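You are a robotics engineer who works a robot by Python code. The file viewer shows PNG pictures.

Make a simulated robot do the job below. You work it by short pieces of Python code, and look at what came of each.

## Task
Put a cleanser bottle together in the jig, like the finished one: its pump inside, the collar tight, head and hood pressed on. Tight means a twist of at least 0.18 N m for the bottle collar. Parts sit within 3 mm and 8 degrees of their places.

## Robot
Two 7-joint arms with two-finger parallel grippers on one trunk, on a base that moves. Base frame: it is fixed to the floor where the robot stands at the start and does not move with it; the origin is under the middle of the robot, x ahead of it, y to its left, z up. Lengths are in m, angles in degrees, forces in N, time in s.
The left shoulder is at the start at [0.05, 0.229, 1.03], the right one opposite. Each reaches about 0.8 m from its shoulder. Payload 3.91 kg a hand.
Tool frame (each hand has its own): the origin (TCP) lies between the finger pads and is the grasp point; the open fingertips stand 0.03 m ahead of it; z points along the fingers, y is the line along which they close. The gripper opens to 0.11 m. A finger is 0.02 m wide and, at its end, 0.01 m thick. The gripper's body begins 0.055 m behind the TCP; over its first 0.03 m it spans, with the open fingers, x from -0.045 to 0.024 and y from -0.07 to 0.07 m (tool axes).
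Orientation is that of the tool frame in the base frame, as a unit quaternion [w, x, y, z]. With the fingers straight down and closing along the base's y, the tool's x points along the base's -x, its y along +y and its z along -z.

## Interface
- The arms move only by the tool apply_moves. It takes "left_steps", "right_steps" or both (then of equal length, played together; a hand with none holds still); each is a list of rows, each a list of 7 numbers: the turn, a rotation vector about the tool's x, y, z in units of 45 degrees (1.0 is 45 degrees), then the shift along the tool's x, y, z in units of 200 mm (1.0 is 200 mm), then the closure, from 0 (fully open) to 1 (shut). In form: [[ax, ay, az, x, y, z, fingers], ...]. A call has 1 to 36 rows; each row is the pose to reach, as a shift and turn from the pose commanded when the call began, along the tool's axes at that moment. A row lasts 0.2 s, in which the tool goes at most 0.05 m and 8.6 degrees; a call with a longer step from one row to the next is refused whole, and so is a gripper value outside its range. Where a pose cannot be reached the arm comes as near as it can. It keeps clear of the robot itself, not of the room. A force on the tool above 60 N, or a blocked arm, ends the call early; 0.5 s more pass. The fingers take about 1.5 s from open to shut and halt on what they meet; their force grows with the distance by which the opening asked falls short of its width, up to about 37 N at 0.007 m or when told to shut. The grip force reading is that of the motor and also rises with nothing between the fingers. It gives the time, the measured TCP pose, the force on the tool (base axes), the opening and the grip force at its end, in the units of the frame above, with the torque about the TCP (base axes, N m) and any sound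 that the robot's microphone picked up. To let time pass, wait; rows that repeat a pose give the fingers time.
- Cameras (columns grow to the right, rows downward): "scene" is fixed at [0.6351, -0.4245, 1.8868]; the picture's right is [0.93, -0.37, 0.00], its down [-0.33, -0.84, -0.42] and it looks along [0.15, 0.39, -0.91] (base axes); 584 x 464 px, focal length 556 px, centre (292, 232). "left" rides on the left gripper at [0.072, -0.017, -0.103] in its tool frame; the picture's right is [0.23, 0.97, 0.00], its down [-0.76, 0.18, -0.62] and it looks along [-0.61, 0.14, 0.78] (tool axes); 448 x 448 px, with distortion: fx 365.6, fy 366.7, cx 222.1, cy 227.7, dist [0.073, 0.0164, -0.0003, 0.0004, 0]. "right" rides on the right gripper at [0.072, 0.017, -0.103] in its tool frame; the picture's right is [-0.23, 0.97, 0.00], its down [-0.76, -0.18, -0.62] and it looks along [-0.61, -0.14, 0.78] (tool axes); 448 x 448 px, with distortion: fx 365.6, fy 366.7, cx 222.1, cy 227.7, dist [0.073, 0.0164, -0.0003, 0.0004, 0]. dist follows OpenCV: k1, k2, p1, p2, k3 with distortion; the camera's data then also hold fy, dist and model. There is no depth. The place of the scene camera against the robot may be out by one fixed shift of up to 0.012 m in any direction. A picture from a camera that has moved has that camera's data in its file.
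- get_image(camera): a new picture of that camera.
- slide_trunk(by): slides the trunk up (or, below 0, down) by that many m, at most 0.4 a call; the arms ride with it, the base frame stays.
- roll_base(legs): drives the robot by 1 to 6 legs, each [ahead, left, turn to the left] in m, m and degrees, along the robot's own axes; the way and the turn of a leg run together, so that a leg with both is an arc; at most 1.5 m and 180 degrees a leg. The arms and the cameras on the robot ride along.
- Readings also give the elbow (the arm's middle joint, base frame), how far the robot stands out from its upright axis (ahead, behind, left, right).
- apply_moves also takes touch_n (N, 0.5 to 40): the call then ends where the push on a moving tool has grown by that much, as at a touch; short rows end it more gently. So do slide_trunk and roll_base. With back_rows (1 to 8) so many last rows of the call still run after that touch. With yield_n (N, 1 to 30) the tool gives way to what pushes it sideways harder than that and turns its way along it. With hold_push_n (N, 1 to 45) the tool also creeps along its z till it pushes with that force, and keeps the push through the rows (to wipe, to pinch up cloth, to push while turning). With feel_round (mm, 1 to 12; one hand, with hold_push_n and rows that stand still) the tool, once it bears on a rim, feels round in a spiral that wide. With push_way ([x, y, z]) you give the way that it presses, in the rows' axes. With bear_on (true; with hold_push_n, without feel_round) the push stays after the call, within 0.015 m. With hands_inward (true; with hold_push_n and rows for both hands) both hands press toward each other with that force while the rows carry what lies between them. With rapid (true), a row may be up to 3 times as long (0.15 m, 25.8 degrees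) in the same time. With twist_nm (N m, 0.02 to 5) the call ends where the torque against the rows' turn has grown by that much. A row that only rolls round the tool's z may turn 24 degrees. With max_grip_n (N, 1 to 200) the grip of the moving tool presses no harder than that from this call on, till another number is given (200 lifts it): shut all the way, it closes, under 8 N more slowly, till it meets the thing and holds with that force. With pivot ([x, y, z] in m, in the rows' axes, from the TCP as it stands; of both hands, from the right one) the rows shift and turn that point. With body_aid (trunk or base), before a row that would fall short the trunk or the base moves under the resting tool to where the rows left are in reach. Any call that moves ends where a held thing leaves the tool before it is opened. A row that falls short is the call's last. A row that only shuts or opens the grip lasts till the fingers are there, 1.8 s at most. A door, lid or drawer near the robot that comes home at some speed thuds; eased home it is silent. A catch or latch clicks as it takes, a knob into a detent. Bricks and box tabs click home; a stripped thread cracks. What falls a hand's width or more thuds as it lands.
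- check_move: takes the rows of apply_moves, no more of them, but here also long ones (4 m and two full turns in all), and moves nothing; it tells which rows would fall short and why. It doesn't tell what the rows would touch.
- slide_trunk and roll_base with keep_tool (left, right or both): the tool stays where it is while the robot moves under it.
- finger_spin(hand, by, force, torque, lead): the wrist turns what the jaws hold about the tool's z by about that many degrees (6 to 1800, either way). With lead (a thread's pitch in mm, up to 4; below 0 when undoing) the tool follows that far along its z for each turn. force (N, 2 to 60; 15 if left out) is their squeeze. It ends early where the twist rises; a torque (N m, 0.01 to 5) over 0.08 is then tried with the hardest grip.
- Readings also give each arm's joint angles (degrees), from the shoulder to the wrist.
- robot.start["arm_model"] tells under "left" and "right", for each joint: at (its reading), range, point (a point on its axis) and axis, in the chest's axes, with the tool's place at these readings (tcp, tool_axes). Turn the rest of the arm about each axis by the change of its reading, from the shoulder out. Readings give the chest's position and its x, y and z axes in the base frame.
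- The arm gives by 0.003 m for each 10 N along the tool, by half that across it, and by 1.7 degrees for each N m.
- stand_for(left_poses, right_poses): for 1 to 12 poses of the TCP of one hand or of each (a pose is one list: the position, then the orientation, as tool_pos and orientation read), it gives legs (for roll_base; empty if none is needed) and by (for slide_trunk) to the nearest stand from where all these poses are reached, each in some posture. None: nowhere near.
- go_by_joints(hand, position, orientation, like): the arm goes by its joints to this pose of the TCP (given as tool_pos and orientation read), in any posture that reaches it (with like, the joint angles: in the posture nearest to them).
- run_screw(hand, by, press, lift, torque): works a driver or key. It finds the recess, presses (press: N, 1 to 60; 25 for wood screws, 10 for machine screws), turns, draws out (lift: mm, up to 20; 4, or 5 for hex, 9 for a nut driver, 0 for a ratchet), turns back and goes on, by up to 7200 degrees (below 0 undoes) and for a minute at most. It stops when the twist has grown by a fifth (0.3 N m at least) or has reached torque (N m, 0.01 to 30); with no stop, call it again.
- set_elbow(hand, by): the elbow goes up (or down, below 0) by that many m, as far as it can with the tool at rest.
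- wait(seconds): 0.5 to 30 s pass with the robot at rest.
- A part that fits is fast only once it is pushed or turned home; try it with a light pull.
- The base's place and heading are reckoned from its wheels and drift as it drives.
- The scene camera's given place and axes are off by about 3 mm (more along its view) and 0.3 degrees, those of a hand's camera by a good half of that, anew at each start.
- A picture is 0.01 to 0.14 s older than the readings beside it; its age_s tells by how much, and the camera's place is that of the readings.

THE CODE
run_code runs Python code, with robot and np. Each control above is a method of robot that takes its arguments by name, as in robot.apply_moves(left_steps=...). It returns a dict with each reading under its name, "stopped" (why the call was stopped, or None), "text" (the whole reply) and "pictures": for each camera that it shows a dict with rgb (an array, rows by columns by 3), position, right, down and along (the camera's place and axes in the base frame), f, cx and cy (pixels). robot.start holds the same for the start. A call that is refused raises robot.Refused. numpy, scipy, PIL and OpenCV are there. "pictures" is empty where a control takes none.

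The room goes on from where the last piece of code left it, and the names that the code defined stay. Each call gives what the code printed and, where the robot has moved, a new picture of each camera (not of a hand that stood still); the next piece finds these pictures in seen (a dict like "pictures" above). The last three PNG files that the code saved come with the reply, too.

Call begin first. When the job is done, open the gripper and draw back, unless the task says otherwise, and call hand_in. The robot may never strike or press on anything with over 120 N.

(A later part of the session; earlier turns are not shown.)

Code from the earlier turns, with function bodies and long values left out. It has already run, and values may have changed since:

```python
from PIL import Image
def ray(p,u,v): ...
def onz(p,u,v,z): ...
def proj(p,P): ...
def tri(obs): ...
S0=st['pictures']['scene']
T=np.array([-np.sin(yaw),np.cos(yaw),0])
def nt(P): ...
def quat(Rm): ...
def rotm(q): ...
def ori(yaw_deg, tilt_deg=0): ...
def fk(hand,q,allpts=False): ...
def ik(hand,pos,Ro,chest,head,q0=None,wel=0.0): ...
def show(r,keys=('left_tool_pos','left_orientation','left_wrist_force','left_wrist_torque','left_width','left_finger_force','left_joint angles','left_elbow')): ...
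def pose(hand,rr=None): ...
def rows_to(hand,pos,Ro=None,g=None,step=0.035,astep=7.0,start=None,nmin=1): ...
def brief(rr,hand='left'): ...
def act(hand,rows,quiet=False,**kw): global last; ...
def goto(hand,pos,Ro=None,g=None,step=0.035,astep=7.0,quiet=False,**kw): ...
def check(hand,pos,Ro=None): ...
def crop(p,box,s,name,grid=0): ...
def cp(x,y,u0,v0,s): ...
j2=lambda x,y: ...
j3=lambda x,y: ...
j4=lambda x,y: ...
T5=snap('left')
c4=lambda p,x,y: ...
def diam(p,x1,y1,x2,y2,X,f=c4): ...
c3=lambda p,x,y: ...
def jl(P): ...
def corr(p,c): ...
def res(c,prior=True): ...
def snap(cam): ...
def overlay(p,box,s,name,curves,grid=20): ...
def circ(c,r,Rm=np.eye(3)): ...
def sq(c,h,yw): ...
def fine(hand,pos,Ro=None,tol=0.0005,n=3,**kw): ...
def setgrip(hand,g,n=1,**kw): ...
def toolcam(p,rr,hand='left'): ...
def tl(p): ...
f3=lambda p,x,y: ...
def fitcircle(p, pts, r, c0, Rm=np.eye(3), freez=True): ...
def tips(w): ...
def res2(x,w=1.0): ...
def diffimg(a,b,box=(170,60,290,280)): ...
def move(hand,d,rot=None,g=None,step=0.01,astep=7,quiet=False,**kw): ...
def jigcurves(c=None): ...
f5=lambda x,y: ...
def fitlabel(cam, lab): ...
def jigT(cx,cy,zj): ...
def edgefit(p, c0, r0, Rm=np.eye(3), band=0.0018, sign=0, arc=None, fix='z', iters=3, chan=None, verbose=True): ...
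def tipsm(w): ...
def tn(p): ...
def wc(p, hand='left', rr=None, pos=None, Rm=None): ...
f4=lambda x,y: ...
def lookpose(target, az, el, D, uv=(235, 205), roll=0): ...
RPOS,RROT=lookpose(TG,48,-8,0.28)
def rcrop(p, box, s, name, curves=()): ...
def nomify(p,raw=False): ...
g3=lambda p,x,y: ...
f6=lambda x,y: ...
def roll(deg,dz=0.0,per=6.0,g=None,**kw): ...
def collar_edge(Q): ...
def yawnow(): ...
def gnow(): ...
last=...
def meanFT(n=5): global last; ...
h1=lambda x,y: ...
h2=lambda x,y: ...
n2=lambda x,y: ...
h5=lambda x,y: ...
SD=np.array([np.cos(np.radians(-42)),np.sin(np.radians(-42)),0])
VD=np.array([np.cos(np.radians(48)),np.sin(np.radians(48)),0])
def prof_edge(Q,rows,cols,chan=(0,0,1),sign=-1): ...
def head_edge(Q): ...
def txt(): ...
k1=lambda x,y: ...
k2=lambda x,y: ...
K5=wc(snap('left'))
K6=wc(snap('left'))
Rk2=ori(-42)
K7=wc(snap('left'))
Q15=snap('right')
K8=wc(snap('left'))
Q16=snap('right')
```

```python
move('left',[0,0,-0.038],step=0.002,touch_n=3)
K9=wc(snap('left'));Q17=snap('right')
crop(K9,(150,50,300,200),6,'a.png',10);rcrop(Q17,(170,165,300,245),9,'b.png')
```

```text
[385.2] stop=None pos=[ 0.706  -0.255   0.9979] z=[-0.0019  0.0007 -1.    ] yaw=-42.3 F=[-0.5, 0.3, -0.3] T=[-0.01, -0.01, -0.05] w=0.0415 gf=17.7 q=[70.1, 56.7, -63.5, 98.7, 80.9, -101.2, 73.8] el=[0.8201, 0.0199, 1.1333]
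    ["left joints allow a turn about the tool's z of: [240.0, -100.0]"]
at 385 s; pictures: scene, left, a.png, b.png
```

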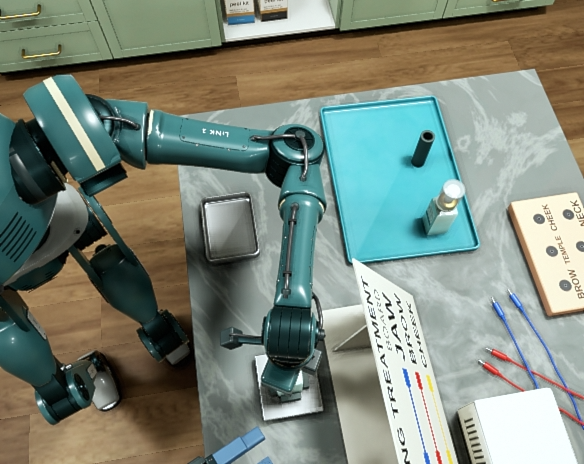

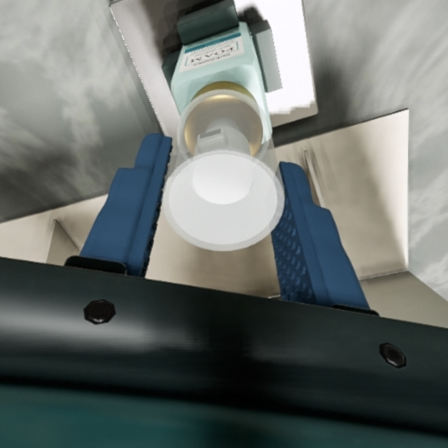

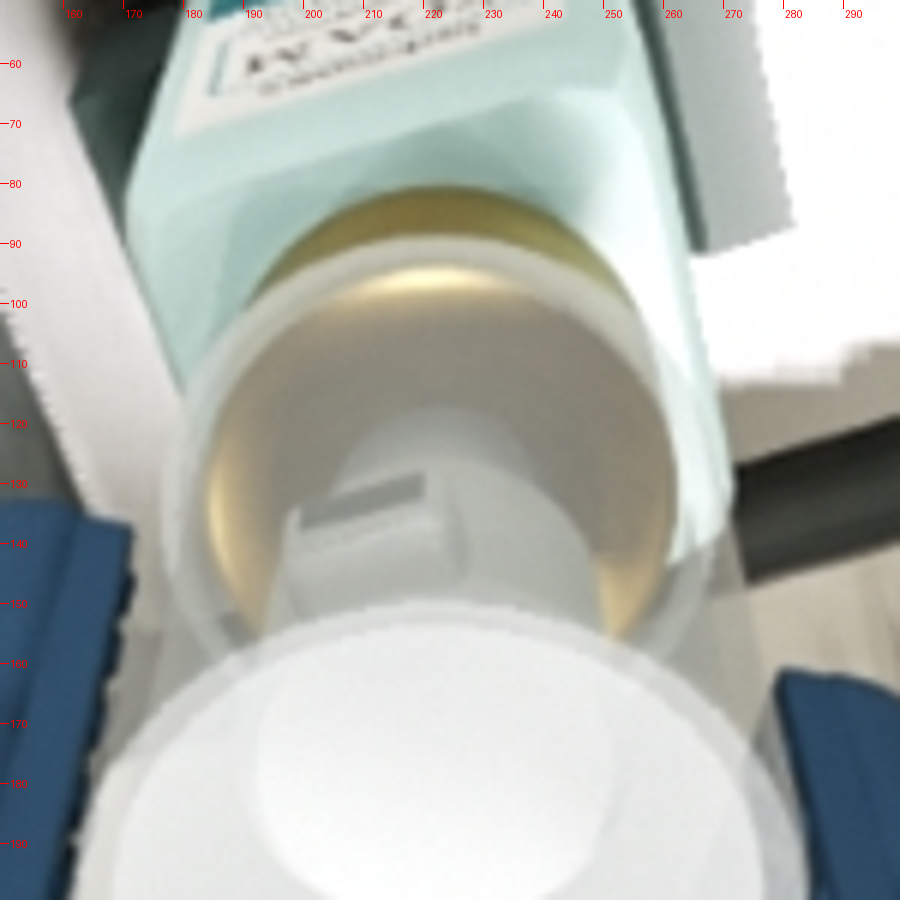

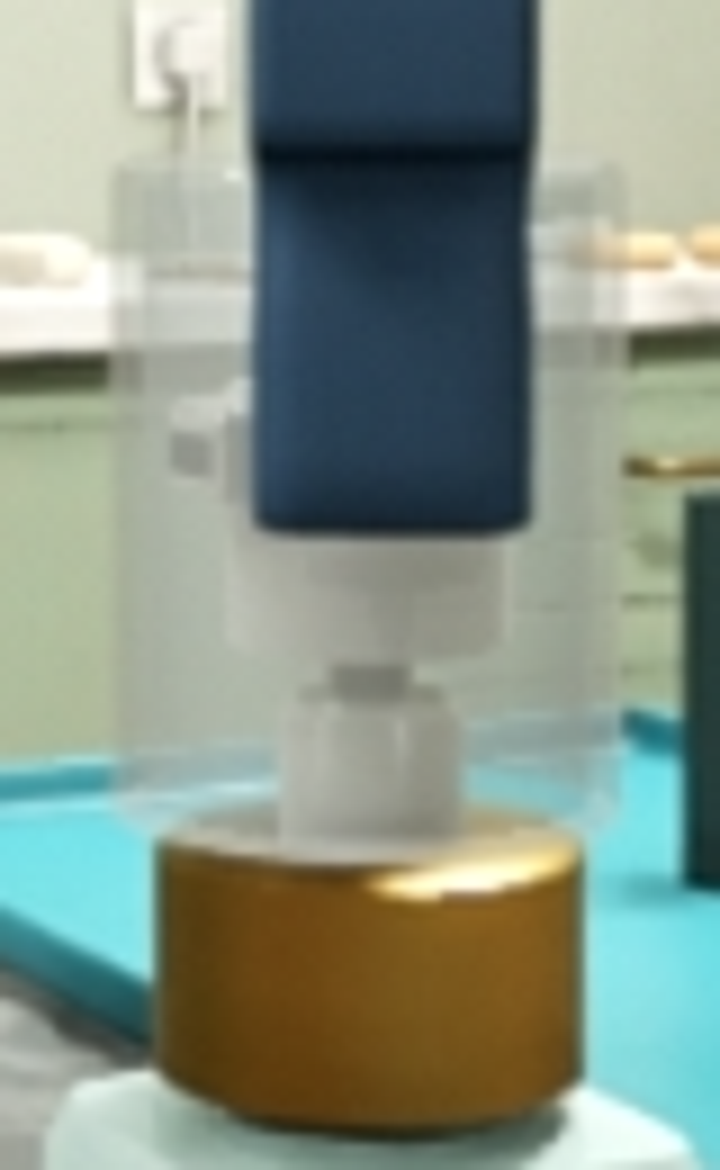

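```python
move('left',[0,0,-0.018],step=0.001,touch_n=4)
def hood_edge(Q): return prof_edge(Q,list(range(200,209)),(268,294),chan=(0,0,1))
Q=snap('right');print(hood_edge(Q),collar_edge(Q))
setgrip('left',1.0,n=3,max_grip_n=28)
for i in range(14):
    move('left',[0,0,-0.0015],step=0.0005,quiet=True);snd=txt()
    m=meanFT(2);Q=snap('right')
    print(i,last['left_tool_pos'],m,hood_edge(Q),last['left_width'],snd)
    if m[2]>17:break
rcrop(Q,(170,165,310,245),8,'b.png')
```

```text
[389.7] stop=stopped in row 19 (left hand): the force on the tool changed by as much as was asked; the commanded pose now lies on the row's line, as far along as the tool got pos=[ 0.7073 -0.2545  0.9822] z=[ 0.  0. -1.] yaw=-42.3 F=[0.1, 1.0, 2.0] T=[0.0, -0.06, -0.04] w=0.0415 gf=17.0 q=[68.5, 56.7, -63.9, 98.6, 79.7, -99.4, 73.5] el=[0.8189, 0.0223, 1.1288]
    ["left joints allow a turn about the tool's z of: [240.0, -100.0]", 'heard: snap', "stopped in row 19 (left hand): the force on the tool changed by as much as was asked; the commanded pose now lies on the row's line, as far along as the tool got"]
285.72 295.68
[390.3] stop=None pos=[ 0.7072 -0.2544  0.9822] z=[ 0.  0. -1.] yaw=-42.3 F=[0.1, 0.4, 2.8] T=[0.02, -0.04, 0.0] w=0.0414 gf=29.1 q=[68.5, 56.7, -63.9, 98.6, 79.6, -99.4, 73.6] el=[0.8172, 0.0239, 1.1268]
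    ["left joints allow a turn about the tool's z of: [240.0, -100.0]"]
0 [0.7071, -0.2544, 0.9822] [-0.35   0.25   4.5    0.005 -0.02   0.02 ] 285.83 0.0414 []
1 [0.7071, -0.2542, 0.9822] [ 0.1    0.9    5.7   -0.015 -0.04  -0.01 ] 285.92 0.0414 []
2 [0.707, -0.2542, 0.9821] [ 0.55   1.6   10.1    0.05  -0.025  0.005] 286.29 0.0414 []
3 [0.7069, -0.2545, 0.9822] [ 1.     2.2   11.8    0.125 -0.025  0.035] 286.62 0.0414 []
4 [0.7069, -0.2544, 0.9821] [ 1.2    2.65  16.2    0.145  0.005  0.005] 286.87 0.0414 []
5 [0.7069, -0.2541, 0.9821] [ 0.9    2.95  18.9    0.155 -0.02   0.005] 286.97 0.0414 []
at 398 s; pictures: scene, left, b.png
```

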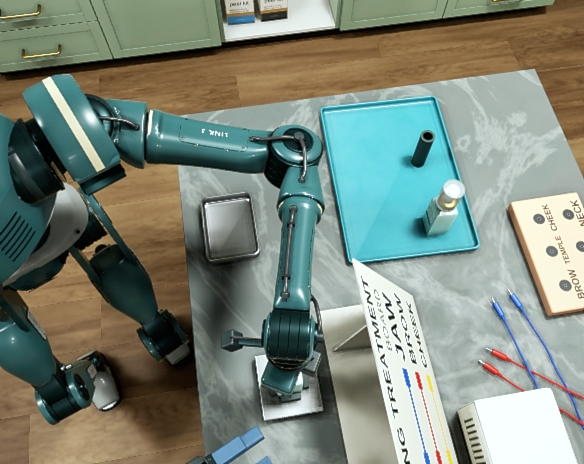

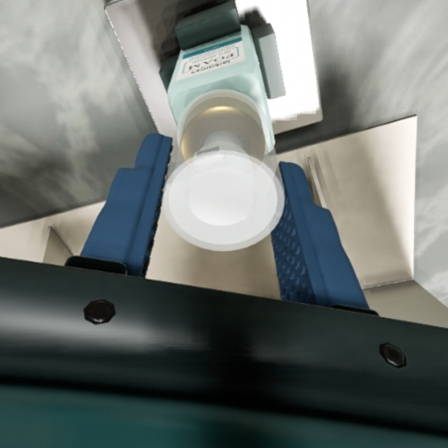

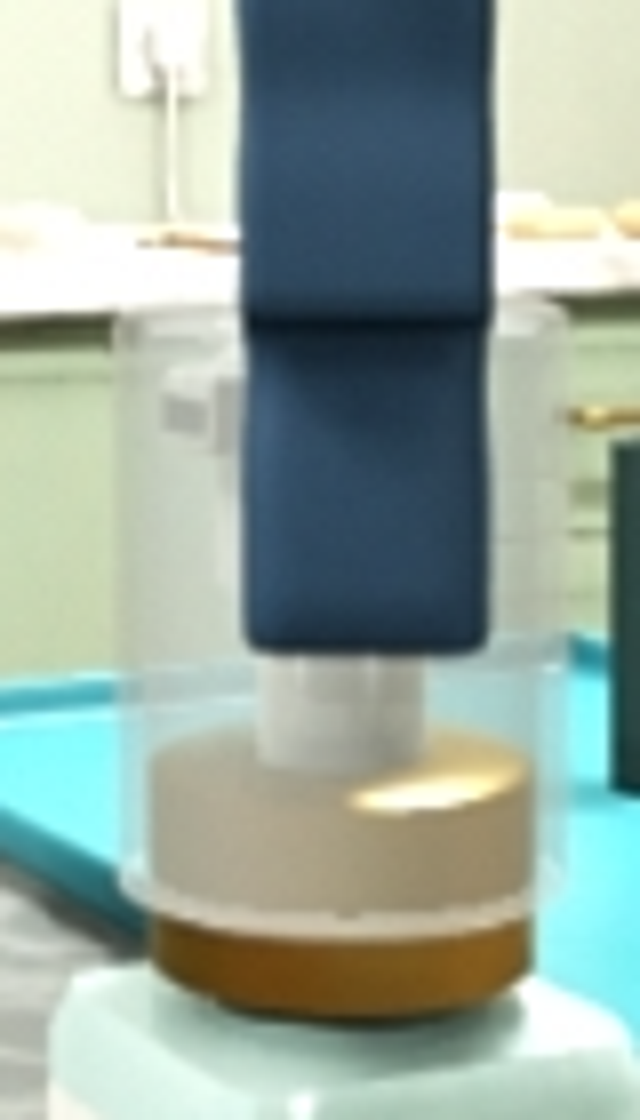

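```python
for i in range(11):
    move('left',[0,0,0.0015],step=0.0005,quiet=True);snd=txt()
    m=meanFT(1);Q=snap('right')
    print('up',i,last['left_tool_pos'],m[:3],hood_edge(Q),collar_edge(Q),snd)
    if collar_edge(Q)<294.7:break
move('left',[0,0,-0.004],step=0.0005,touch_n=2.5)
setgrip('left',0.4)
move('left',[0,0,0.06],step=0.01)
Q18=snap('right');print(hood_edge(Q18),collar_edge(Q18));rcrop(Q18,(170,150,380,260),6,'b.png')
```

```text
up 0 [0.7069, -0.2541, 0.9821] [ 0.7  1.9 14.7] 286.94 296.92 []
up 1 [0.7069, -0.2541, 0.9821] [ 0.9  2.5 13.5] 286.71 296.76 []
up 2 [0.7069, -0.2542, 0.9821] [0.9 0.6 8.9] 286.58 296.65 []
up 3 [0.7069, -0.2541, 0.9821] [0.2 1.3 7.8] 286.36 296.36 []
up 4 [0.7069, -0.2545, 0.9822] [0.6 1.6 4.1] 286.18 296.12 []
up 5 [0.7069, -0.2544, 0.9822] [0.1 1.3 2.3] 285.9 295.89 []
up 6 [0.7071, -0.2546, 0.9825] [ 0.6  0.9 -0.5] 285.3 295.52 []
up 7 [0.7061, -0.2557, 0.986] [ 0.5  1.5 -0.5] 282.84 292.97 []
[409.0] stop=stopped in row 8 (left hand): the force on the tool changed by as much as was asked; the commanded pose now lies on the row's line, as far along as the tool got pos=[ 0.7075 -0.2543  0.9835] z=[-0.0007 -0.0019 -1.    ] yaw=-42.2 F=[0.2, -0.2, -0.1] T=[0.05, 0.0, 0.02] w=0.0414 gf=28.9 q=[68.2, 56.8, -63.5, 98.9, 79.6, -99.4, 73.6] el=[0.8183, 0.0206, 1.1265]
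    ["left joints allow a turn about the tool's z of: [240.0, -100.0]", "stopped in row 8 (left hand): the force on the tool changed by as much as was asked; the commanded pose now lies on the row's line, as far along as the tool got"]
[409.7] stop=None pos=[ 0.7055 -0.2556  0.9829] z=[-0.0007 -0.0019 -1.    ] yaw=-42.2 F=[0.4, 0.4, -0.3] T=[-0.02, -0.03, -0.01] w=0.0664 gf=0.1 q=[68.3, 56.6, -63.5, 98.7, 79.5, -99.4, 73.6] el=[0.8208, 0.0201, 1.1284]
    ["left joints allow a turn about the tool's z of: [240.0, -100.0]"]
[411.4] stop=None pos=[ 0.7069 -0.2553  1.0439] z=[ 0.  0. -1.] yaw=-42.2 F=[0.4, -0.4, 0.1] T=[0.02, 0.02, -0.01] w=0.0664 gf=0.1 q=[75.4, 56.2, -62.3, 98.3, 84.1, -106.3, 74.5] el=[0.8189, 0.0136, 1.152]
    ["left joints allow a turn about the tool's z of: [240.0, -100.0]"]
285.64 295.68
at 411 s; pictures: scene, left, b.png
```

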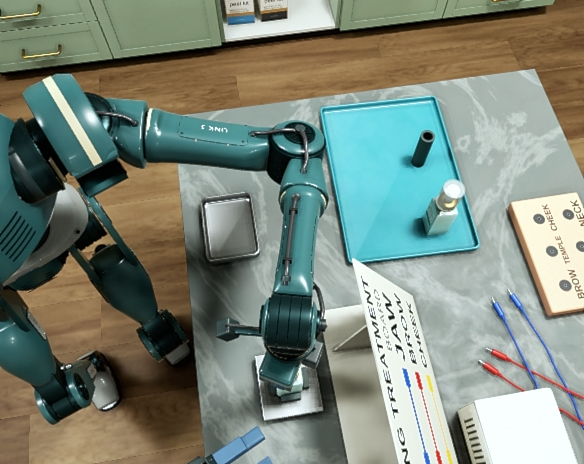

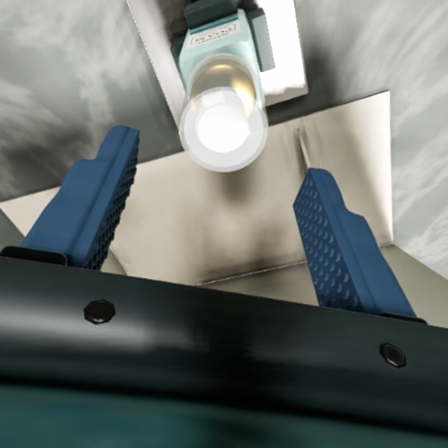

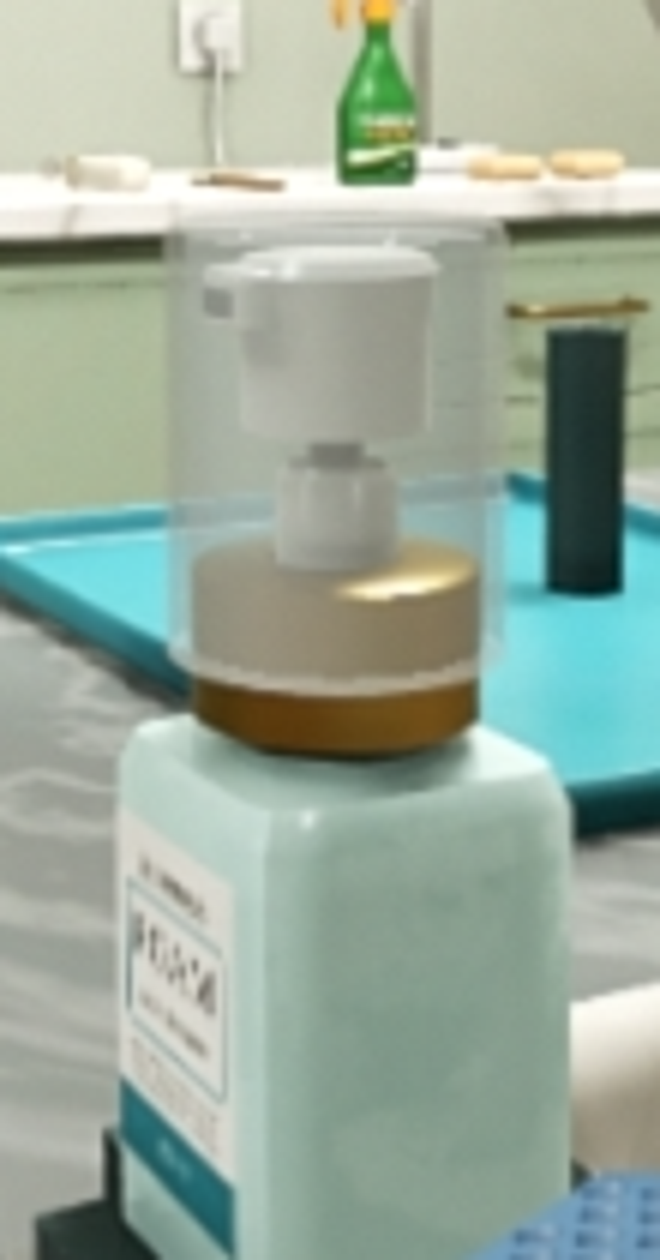

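```python
goto('right',RPOS+np.array([-0.16,-0.04,0.09]),RROT,step=0.025)
check('left',[0.648,-0.163,1.0515],ori(-59,25))
goto('left',[0.648,-0.163,1.0515],ori(-59,25),g=0.0,step=0.02)
V=snap('left')
a=crop(T5,(160,10,280,240),5,'a.png');b=crop(V,(160,10,280,240),5,'b.png')
im=Image.new('RGB',(1200,1150));im.paste(a,(0,0));im.paste(b,(600,0));im.save('c.png')
import os;os.remove('a.png');os.remove('b.png')
```

```text
[413.4] stop=None pos=[ 0.4425 -0.403   1.0756] z=[ 0.9716  0.2199 -0.0871] yaw=176.3 F=[0.0, -0.6, -0.3] T=[-0.03, 0.01, 0.01] w=0.1101 gf=0.0 q=[64.7, 25.2, -64.1, 70.7, -36.7, 52.1, -6.0] el=[0.0365, -0.2439, 1.0765]
    ["right joints allow a turn about the tool's z of: [230.0, -180.0]"]
every row is in reach
[415.0] stop=None pos=[ 0.6482 -0.1615  1.05  ] z=[ 0.2208 -0.367  -0.9036] yaw=-59.0 F=[-0.2, -0.5, -0.4] T=[0.02, 0.01, -0.04] w=0.1099 gf=0.0 q=[71.3, 69.9, -61.2, 140.7, 69.1, -100.0, 83.2] el=[0.8405, 0.0813, 1.1588]
    ["left joints allow a turn about the tool's z of: [250.0, -90.0]"]
at 415 s; pictures: scene, right, left, c.png
```

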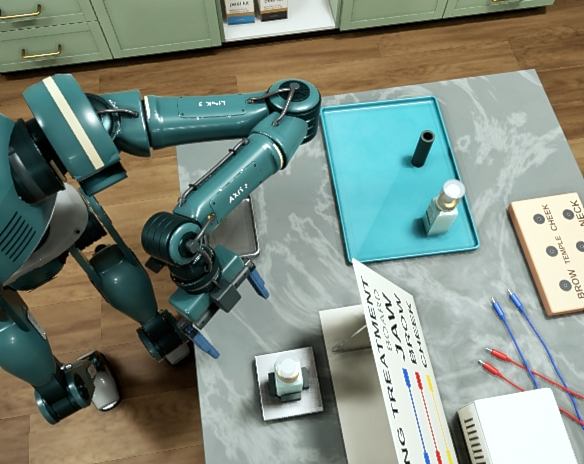

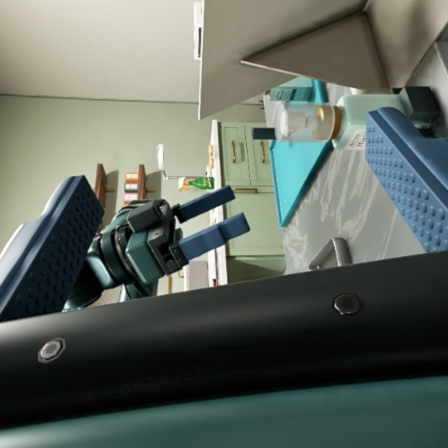

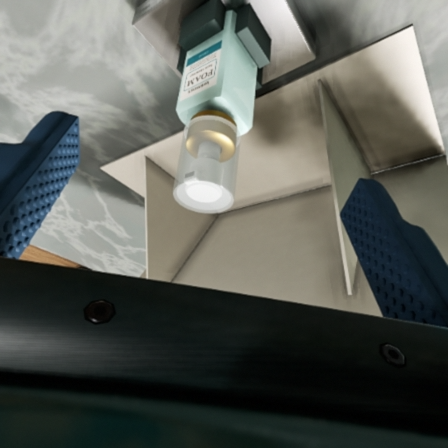

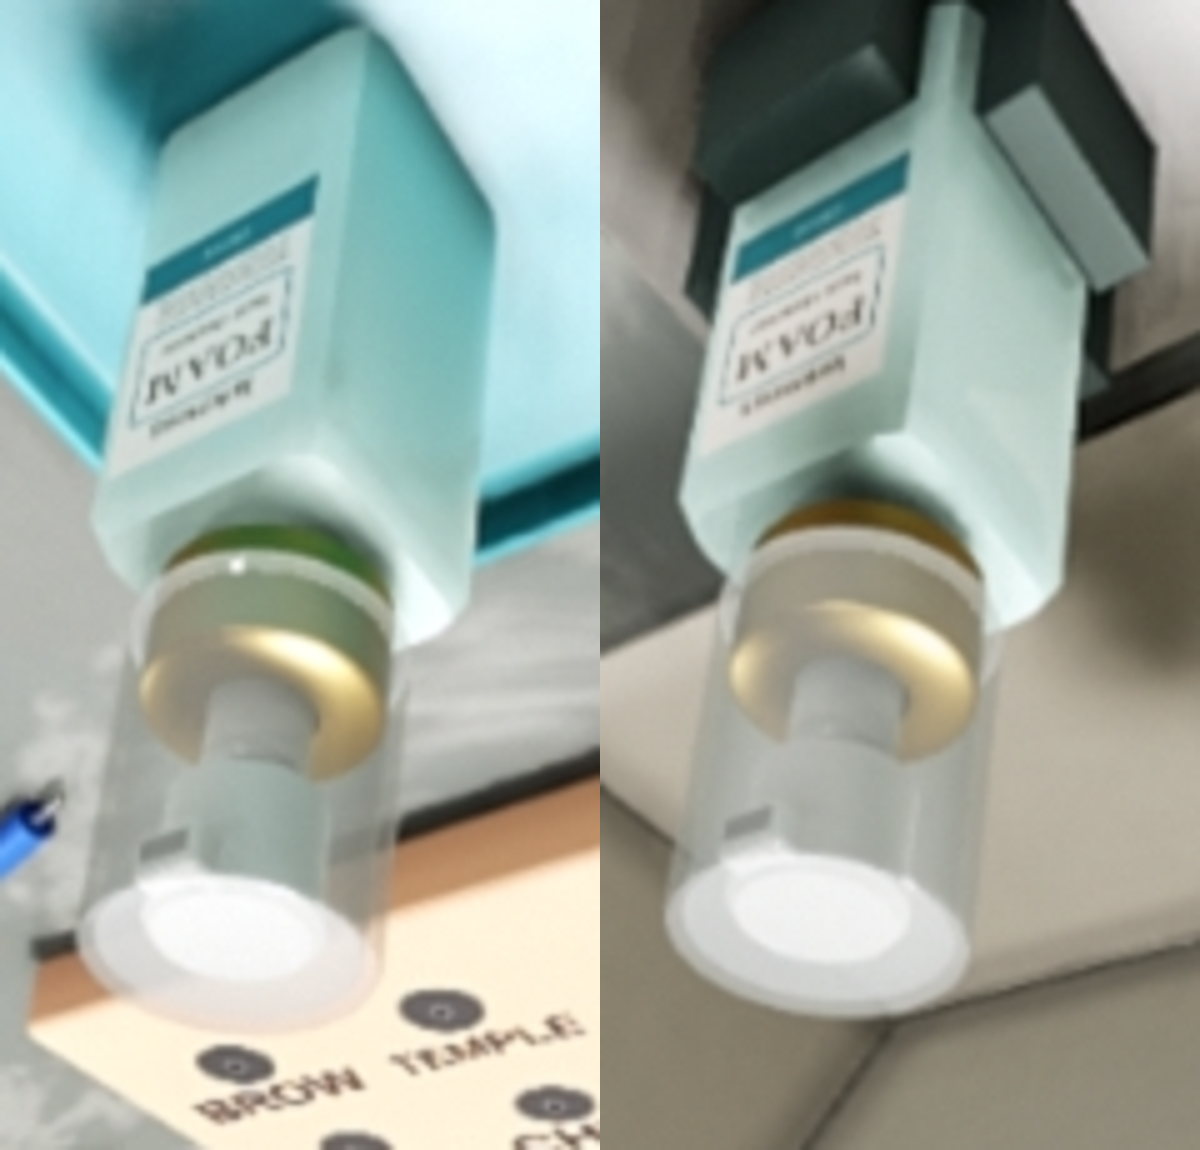

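```python
check('left',[0.56,-0.19,1.16],ori(-59,10))
goto('left',[0.56,-0.19,1.16],ori(-59,10),g=0.0,step=0.02)
last=robot.wait(seconds=1)
Sf=snap('scene')
d=np.abs(Sf['rgb'].astype(int)-S0['rgb'].astype(int)).max(2)
im=Image.new('RGB',(1168,464));im.paste(Image.fromarray(Sf['rgb']),(0,0));im.paste(Image.fromarray(np.clip(d*3,0,255).astype(np.uint8)).convert('RGB'),(584,0));im.save('a.png')
```

```text
every row is in reach
[417.0] stop=None pos=[ 0.5604 -0.191   1.1613] z=[ 0.0919 -0.1411 -0.9857] yaw=-58.9 F=[-0.3, 0.6, -0.1] T=[-0.02, 0.04, 0.02] w=0.1099 gf=0.0 q=[109.4, 47.4, -79.0, 119.3, 104.5, -105.7, 92.4] el=[0.7911, -0.0227, 1.2638]
    ["left joints allow a turn about the tool's z of: [260.0, -80.0]"]
at 418 s; pictures: scene, left, a.png
```

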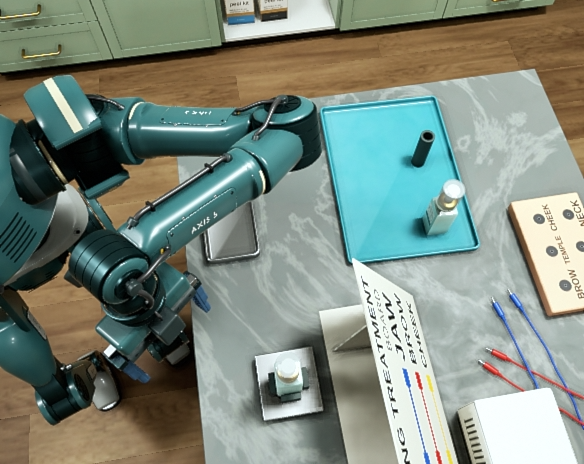

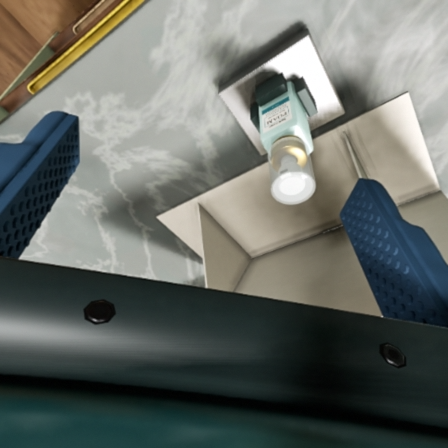

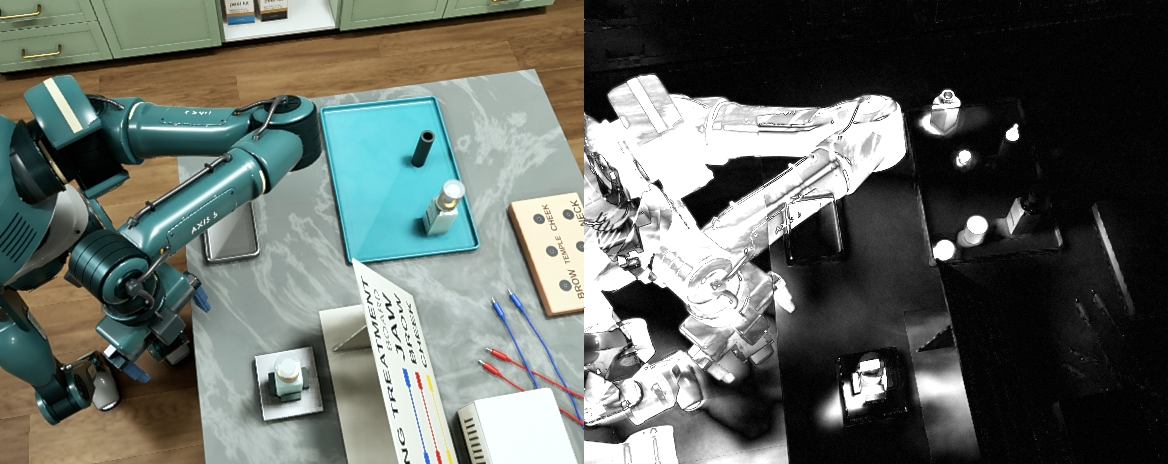

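Request:
hand_in()

```text
Handed in.
```

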